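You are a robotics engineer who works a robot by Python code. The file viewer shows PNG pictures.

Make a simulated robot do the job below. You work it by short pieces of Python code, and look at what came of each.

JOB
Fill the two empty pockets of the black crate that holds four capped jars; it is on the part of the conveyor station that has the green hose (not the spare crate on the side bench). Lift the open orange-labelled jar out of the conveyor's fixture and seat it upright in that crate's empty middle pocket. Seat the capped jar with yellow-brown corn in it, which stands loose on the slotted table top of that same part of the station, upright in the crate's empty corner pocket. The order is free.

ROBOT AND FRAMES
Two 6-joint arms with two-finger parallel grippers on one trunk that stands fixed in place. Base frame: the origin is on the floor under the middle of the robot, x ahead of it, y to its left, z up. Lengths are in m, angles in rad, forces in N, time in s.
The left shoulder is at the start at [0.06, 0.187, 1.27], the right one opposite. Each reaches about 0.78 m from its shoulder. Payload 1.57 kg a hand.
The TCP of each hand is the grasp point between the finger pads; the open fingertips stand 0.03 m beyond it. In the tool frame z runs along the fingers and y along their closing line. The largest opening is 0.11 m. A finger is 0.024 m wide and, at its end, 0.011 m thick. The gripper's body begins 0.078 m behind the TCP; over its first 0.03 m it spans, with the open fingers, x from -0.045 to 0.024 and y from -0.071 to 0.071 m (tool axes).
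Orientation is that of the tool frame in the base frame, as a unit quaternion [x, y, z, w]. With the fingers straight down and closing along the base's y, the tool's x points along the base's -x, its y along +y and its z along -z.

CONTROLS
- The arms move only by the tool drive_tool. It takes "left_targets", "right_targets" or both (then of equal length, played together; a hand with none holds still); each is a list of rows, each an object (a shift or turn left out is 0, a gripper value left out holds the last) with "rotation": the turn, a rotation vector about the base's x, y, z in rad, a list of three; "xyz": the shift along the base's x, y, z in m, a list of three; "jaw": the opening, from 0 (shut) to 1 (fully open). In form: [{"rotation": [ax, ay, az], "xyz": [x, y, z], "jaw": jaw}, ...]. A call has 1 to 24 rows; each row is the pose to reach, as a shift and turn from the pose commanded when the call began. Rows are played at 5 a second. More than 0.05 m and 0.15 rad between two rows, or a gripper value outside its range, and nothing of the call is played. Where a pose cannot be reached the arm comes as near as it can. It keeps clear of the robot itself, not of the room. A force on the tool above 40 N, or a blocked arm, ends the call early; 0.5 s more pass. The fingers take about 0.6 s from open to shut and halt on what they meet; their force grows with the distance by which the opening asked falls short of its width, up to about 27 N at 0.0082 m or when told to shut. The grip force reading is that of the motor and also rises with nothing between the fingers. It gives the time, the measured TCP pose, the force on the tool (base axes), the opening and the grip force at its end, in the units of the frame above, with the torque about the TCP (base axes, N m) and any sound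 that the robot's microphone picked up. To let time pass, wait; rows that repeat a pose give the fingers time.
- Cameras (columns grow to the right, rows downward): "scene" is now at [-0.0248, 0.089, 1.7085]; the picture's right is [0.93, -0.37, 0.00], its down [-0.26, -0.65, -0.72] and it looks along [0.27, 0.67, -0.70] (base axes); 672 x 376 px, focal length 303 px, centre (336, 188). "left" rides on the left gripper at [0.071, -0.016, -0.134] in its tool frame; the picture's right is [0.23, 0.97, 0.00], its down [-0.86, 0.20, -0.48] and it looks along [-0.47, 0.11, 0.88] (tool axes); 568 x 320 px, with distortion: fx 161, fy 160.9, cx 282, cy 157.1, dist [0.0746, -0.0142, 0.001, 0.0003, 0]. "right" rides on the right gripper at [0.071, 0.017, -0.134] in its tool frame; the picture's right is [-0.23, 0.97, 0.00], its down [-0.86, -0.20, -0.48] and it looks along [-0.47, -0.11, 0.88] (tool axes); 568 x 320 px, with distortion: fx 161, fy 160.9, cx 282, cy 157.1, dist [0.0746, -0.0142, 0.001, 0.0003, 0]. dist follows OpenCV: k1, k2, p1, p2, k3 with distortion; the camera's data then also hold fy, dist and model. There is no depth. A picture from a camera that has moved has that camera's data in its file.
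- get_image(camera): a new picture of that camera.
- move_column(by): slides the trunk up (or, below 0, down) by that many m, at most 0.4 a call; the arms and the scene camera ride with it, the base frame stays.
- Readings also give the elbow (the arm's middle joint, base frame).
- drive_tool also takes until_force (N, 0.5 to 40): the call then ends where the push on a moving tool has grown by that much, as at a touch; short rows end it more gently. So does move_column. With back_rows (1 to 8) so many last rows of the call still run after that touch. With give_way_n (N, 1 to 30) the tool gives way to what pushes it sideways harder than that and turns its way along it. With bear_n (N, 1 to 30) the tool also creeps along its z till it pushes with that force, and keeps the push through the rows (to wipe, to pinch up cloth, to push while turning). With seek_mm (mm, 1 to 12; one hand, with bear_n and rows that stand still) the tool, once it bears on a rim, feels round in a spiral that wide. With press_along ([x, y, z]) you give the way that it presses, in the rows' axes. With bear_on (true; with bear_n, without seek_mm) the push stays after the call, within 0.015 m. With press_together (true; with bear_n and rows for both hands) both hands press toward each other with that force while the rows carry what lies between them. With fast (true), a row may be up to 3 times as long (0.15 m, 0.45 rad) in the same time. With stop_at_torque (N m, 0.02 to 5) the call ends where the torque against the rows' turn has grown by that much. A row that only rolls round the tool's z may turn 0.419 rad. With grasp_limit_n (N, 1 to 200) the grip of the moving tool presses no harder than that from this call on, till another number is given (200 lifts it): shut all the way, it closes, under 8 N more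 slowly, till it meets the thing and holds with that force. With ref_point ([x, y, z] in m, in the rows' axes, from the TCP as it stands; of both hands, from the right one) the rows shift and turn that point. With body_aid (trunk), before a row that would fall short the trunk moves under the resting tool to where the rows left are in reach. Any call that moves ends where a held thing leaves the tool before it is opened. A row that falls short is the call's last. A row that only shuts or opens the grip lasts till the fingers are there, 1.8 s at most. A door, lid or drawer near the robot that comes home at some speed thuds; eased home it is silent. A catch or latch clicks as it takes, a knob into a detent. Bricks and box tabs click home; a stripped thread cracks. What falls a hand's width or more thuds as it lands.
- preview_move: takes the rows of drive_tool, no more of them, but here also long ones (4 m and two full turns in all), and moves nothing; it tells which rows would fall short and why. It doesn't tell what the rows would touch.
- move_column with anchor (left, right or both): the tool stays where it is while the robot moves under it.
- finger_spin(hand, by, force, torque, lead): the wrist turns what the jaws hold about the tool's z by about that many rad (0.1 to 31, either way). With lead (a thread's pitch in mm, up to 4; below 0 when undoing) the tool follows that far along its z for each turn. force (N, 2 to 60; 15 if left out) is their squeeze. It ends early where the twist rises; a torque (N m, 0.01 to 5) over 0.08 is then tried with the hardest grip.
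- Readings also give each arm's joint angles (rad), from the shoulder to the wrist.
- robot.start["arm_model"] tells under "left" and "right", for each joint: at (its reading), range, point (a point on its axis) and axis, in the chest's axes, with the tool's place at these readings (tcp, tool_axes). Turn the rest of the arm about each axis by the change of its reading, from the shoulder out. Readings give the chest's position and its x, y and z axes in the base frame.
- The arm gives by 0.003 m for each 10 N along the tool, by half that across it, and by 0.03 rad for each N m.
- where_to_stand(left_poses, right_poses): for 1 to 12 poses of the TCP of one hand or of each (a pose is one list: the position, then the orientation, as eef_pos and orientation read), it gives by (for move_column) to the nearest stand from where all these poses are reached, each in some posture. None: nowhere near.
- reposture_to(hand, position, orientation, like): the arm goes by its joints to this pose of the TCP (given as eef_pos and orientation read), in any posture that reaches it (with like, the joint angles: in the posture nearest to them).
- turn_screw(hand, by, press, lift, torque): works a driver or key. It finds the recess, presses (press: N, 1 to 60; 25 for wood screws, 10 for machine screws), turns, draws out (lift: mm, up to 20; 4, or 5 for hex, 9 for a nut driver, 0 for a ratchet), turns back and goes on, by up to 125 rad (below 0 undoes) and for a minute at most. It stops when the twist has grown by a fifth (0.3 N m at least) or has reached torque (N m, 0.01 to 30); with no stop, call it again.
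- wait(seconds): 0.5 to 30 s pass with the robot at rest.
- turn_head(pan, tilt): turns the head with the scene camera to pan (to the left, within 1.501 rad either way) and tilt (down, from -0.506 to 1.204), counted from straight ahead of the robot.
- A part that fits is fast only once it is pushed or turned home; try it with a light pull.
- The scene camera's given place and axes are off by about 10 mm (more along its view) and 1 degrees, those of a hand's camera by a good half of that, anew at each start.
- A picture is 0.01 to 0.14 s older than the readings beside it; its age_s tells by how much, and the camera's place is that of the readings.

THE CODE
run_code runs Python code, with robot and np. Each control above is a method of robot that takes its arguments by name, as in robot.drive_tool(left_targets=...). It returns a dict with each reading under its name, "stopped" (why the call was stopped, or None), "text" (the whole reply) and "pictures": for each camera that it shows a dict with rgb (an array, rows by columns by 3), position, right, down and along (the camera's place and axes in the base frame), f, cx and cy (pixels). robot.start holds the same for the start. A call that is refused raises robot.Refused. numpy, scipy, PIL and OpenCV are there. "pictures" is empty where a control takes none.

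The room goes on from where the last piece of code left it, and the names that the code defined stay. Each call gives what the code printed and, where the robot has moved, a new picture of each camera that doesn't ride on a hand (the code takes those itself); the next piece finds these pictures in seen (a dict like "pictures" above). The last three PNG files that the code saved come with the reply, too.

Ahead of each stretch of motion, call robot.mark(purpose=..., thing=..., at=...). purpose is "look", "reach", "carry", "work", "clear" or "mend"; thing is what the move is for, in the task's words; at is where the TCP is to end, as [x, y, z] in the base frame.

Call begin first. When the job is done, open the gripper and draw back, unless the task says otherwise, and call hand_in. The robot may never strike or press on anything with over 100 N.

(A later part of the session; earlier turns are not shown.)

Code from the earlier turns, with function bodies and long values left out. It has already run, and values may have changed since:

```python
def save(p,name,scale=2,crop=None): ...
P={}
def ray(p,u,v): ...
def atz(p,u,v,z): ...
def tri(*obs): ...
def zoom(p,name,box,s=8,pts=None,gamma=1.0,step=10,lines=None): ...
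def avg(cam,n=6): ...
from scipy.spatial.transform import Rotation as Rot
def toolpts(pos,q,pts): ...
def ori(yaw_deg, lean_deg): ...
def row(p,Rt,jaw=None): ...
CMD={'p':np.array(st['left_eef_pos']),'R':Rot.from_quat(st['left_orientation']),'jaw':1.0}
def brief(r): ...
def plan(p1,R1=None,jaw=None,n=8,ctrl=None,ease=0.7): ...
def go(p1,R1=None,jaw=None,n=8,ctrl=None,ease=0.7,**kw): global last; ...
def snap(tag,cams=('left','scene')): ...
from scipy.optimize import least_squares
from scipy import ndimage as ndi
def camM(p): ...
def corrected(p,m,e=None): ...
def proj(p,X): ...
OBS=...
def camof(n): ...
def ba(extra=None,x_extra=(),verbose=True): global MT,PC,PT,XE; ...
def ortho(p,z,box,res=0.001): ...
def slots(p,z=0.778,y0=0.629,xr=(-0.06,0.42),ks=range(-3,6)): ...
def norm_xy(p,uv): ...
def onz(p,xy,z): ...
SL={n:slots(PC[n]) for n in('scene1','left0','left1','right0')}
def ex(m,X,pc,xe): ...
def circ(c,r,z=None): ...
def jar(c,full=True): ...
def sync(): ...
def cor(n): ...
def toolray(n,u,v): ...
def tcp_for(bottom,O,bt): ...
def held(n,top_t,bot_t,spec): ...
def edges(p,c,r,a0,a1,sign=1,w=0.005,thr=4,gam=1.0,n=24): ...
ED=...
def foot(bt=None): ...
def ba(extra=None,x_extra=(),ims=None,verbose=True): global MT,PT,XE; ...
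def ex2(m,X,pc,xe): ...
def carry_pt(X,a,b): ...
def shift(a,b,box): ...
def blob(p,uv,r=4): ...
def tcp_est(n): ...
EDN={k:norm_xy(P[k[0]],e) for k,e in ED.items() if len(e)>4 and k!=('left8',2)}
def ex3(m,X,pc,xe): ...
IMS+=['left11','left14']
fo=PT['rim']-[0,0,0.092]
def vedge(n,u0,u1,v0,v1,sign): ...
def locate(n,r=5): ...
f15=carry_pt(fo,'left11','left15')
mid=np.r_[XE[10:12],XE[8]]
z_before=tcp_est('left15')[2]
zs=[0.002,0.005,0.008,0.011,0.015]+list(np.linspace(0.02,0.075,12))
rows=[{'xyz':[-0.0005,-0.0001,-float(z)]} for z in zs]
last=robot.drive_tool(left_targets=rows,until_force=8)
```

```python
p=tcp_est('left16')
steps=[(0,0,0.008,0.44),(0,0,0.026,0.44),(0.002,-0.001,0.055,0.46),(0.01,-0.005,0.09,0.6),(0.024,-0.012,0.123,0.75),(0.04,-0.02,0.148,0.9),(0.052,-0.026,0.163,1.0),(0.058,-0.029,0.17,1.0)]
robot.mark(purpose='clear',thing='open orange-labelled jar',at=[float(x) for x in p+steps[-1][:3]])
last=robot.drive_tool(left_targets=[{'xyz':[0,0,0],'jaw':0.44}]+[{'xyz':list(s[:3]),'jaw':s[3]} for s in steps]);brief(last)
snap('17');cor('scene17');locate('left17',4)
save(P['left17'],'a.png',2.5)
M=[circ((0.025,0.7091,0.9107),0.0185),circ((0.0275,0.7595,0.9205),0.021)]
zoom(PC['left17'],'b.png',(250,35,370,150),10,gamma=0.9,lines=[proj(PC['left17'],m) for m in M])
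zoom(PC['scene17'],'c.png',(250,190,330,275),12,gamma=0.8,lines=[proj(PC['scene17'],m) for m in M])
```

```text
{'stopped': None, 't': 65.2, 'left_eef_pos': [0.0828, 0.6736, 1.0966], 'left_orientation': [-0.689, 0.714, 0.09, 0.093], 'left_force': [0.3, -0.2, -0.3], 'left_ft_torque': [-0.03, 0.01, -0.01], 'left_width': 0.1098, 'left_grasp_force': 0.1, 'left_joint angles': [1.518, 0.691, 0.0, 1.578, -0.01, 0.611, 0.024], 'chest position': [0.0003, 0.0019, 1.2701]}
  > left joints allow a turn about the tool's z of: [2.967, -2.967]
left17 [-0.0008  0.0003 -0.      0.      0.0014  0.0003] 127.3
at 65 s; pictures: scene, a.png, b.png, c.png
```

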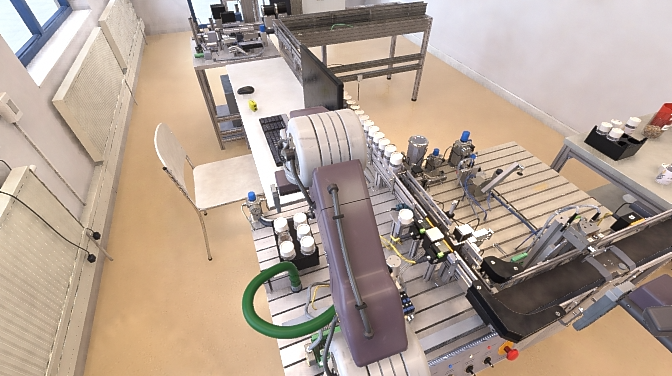

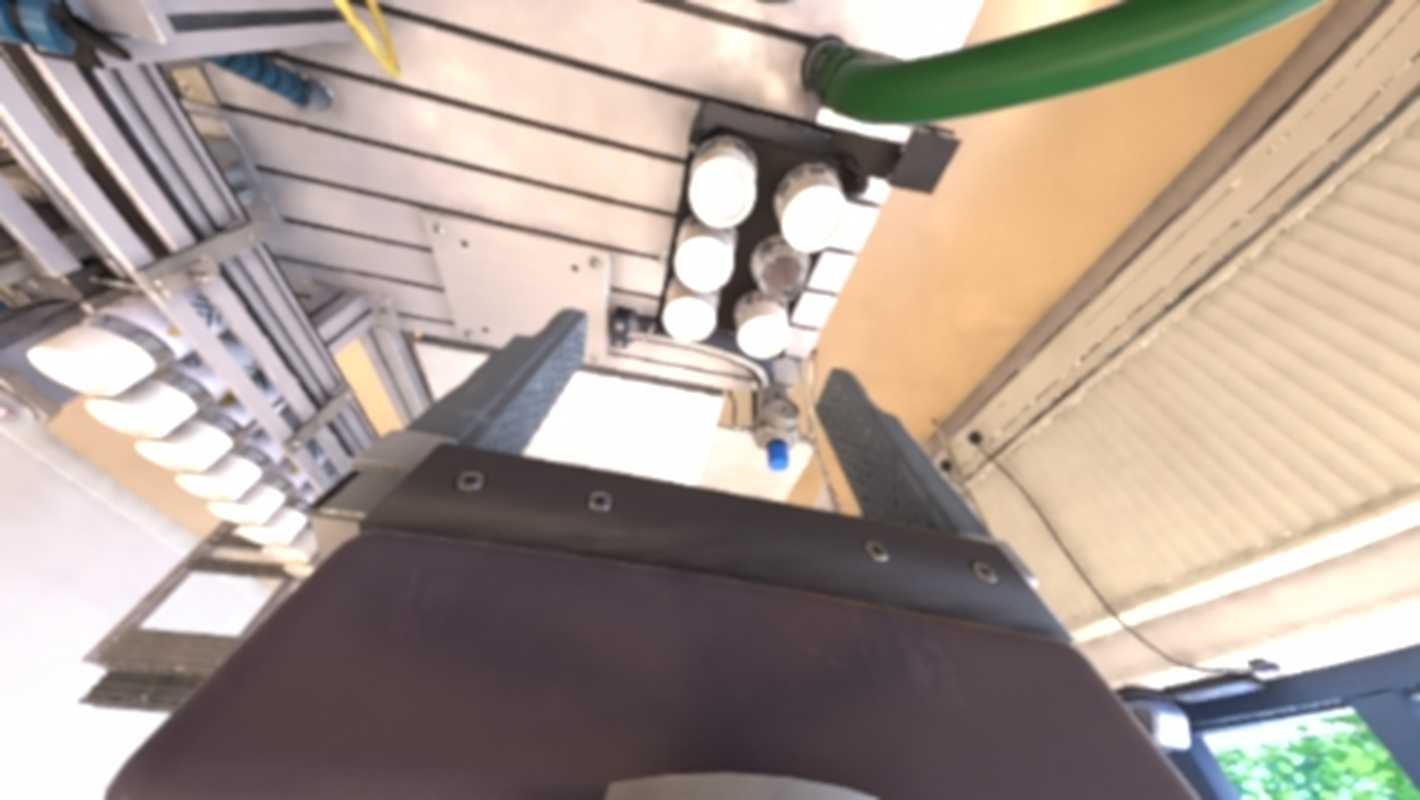

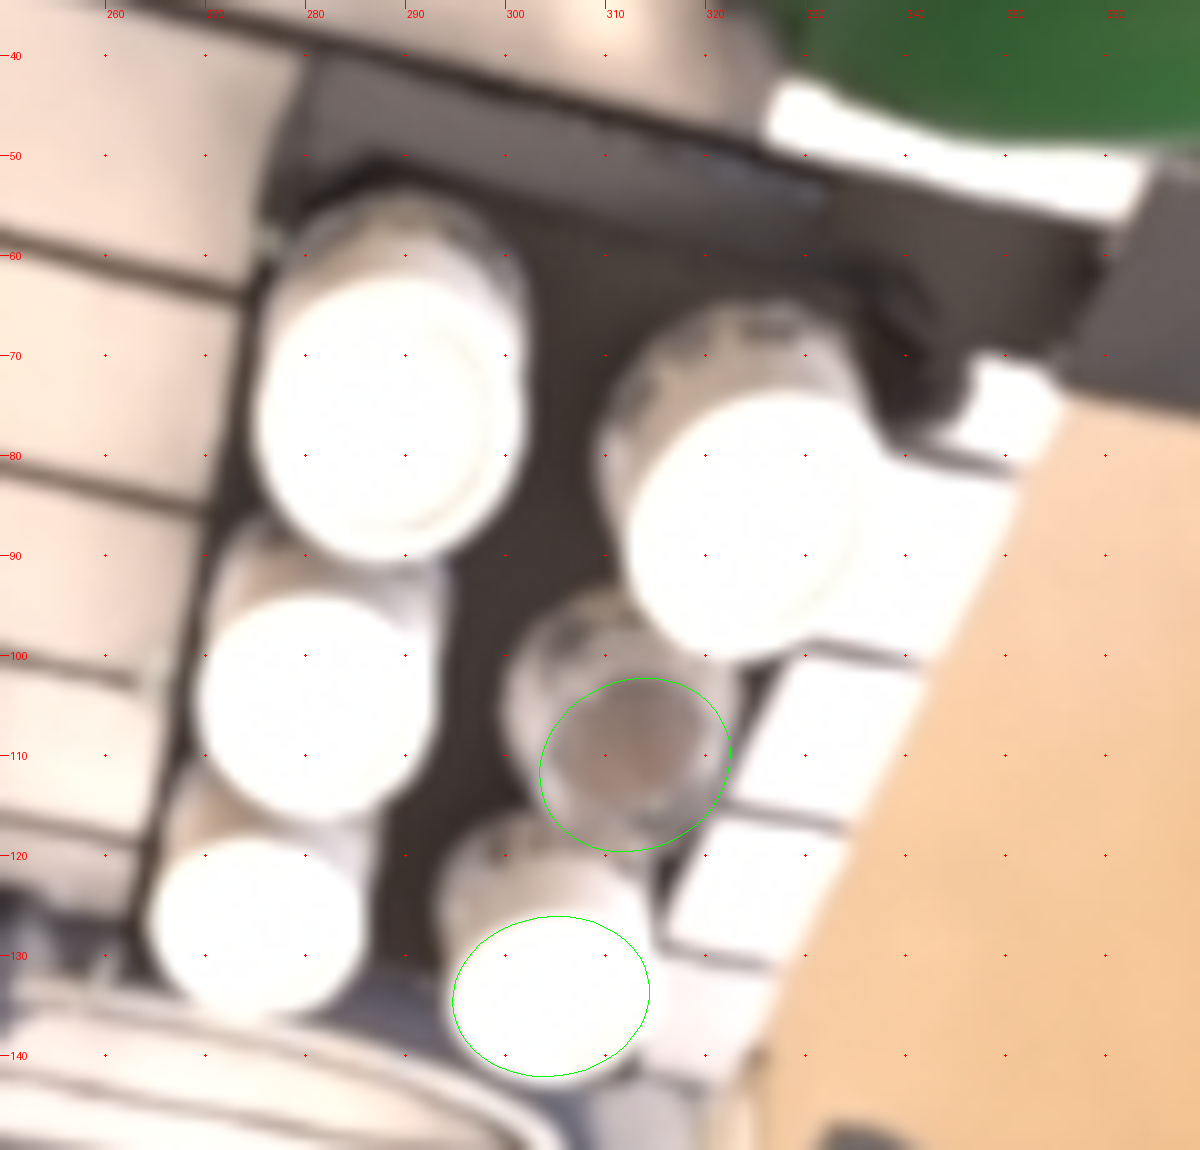

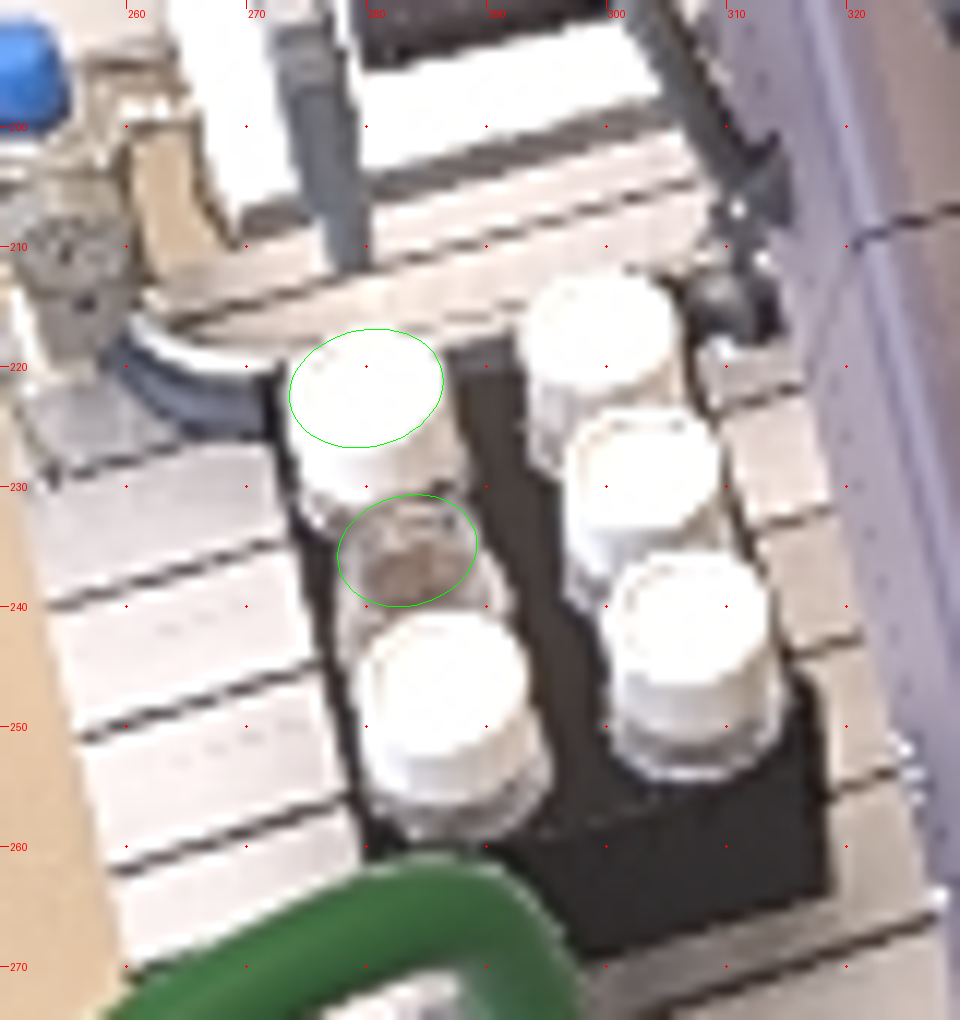

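Request:
hand_in()

```text
Handed in.
```

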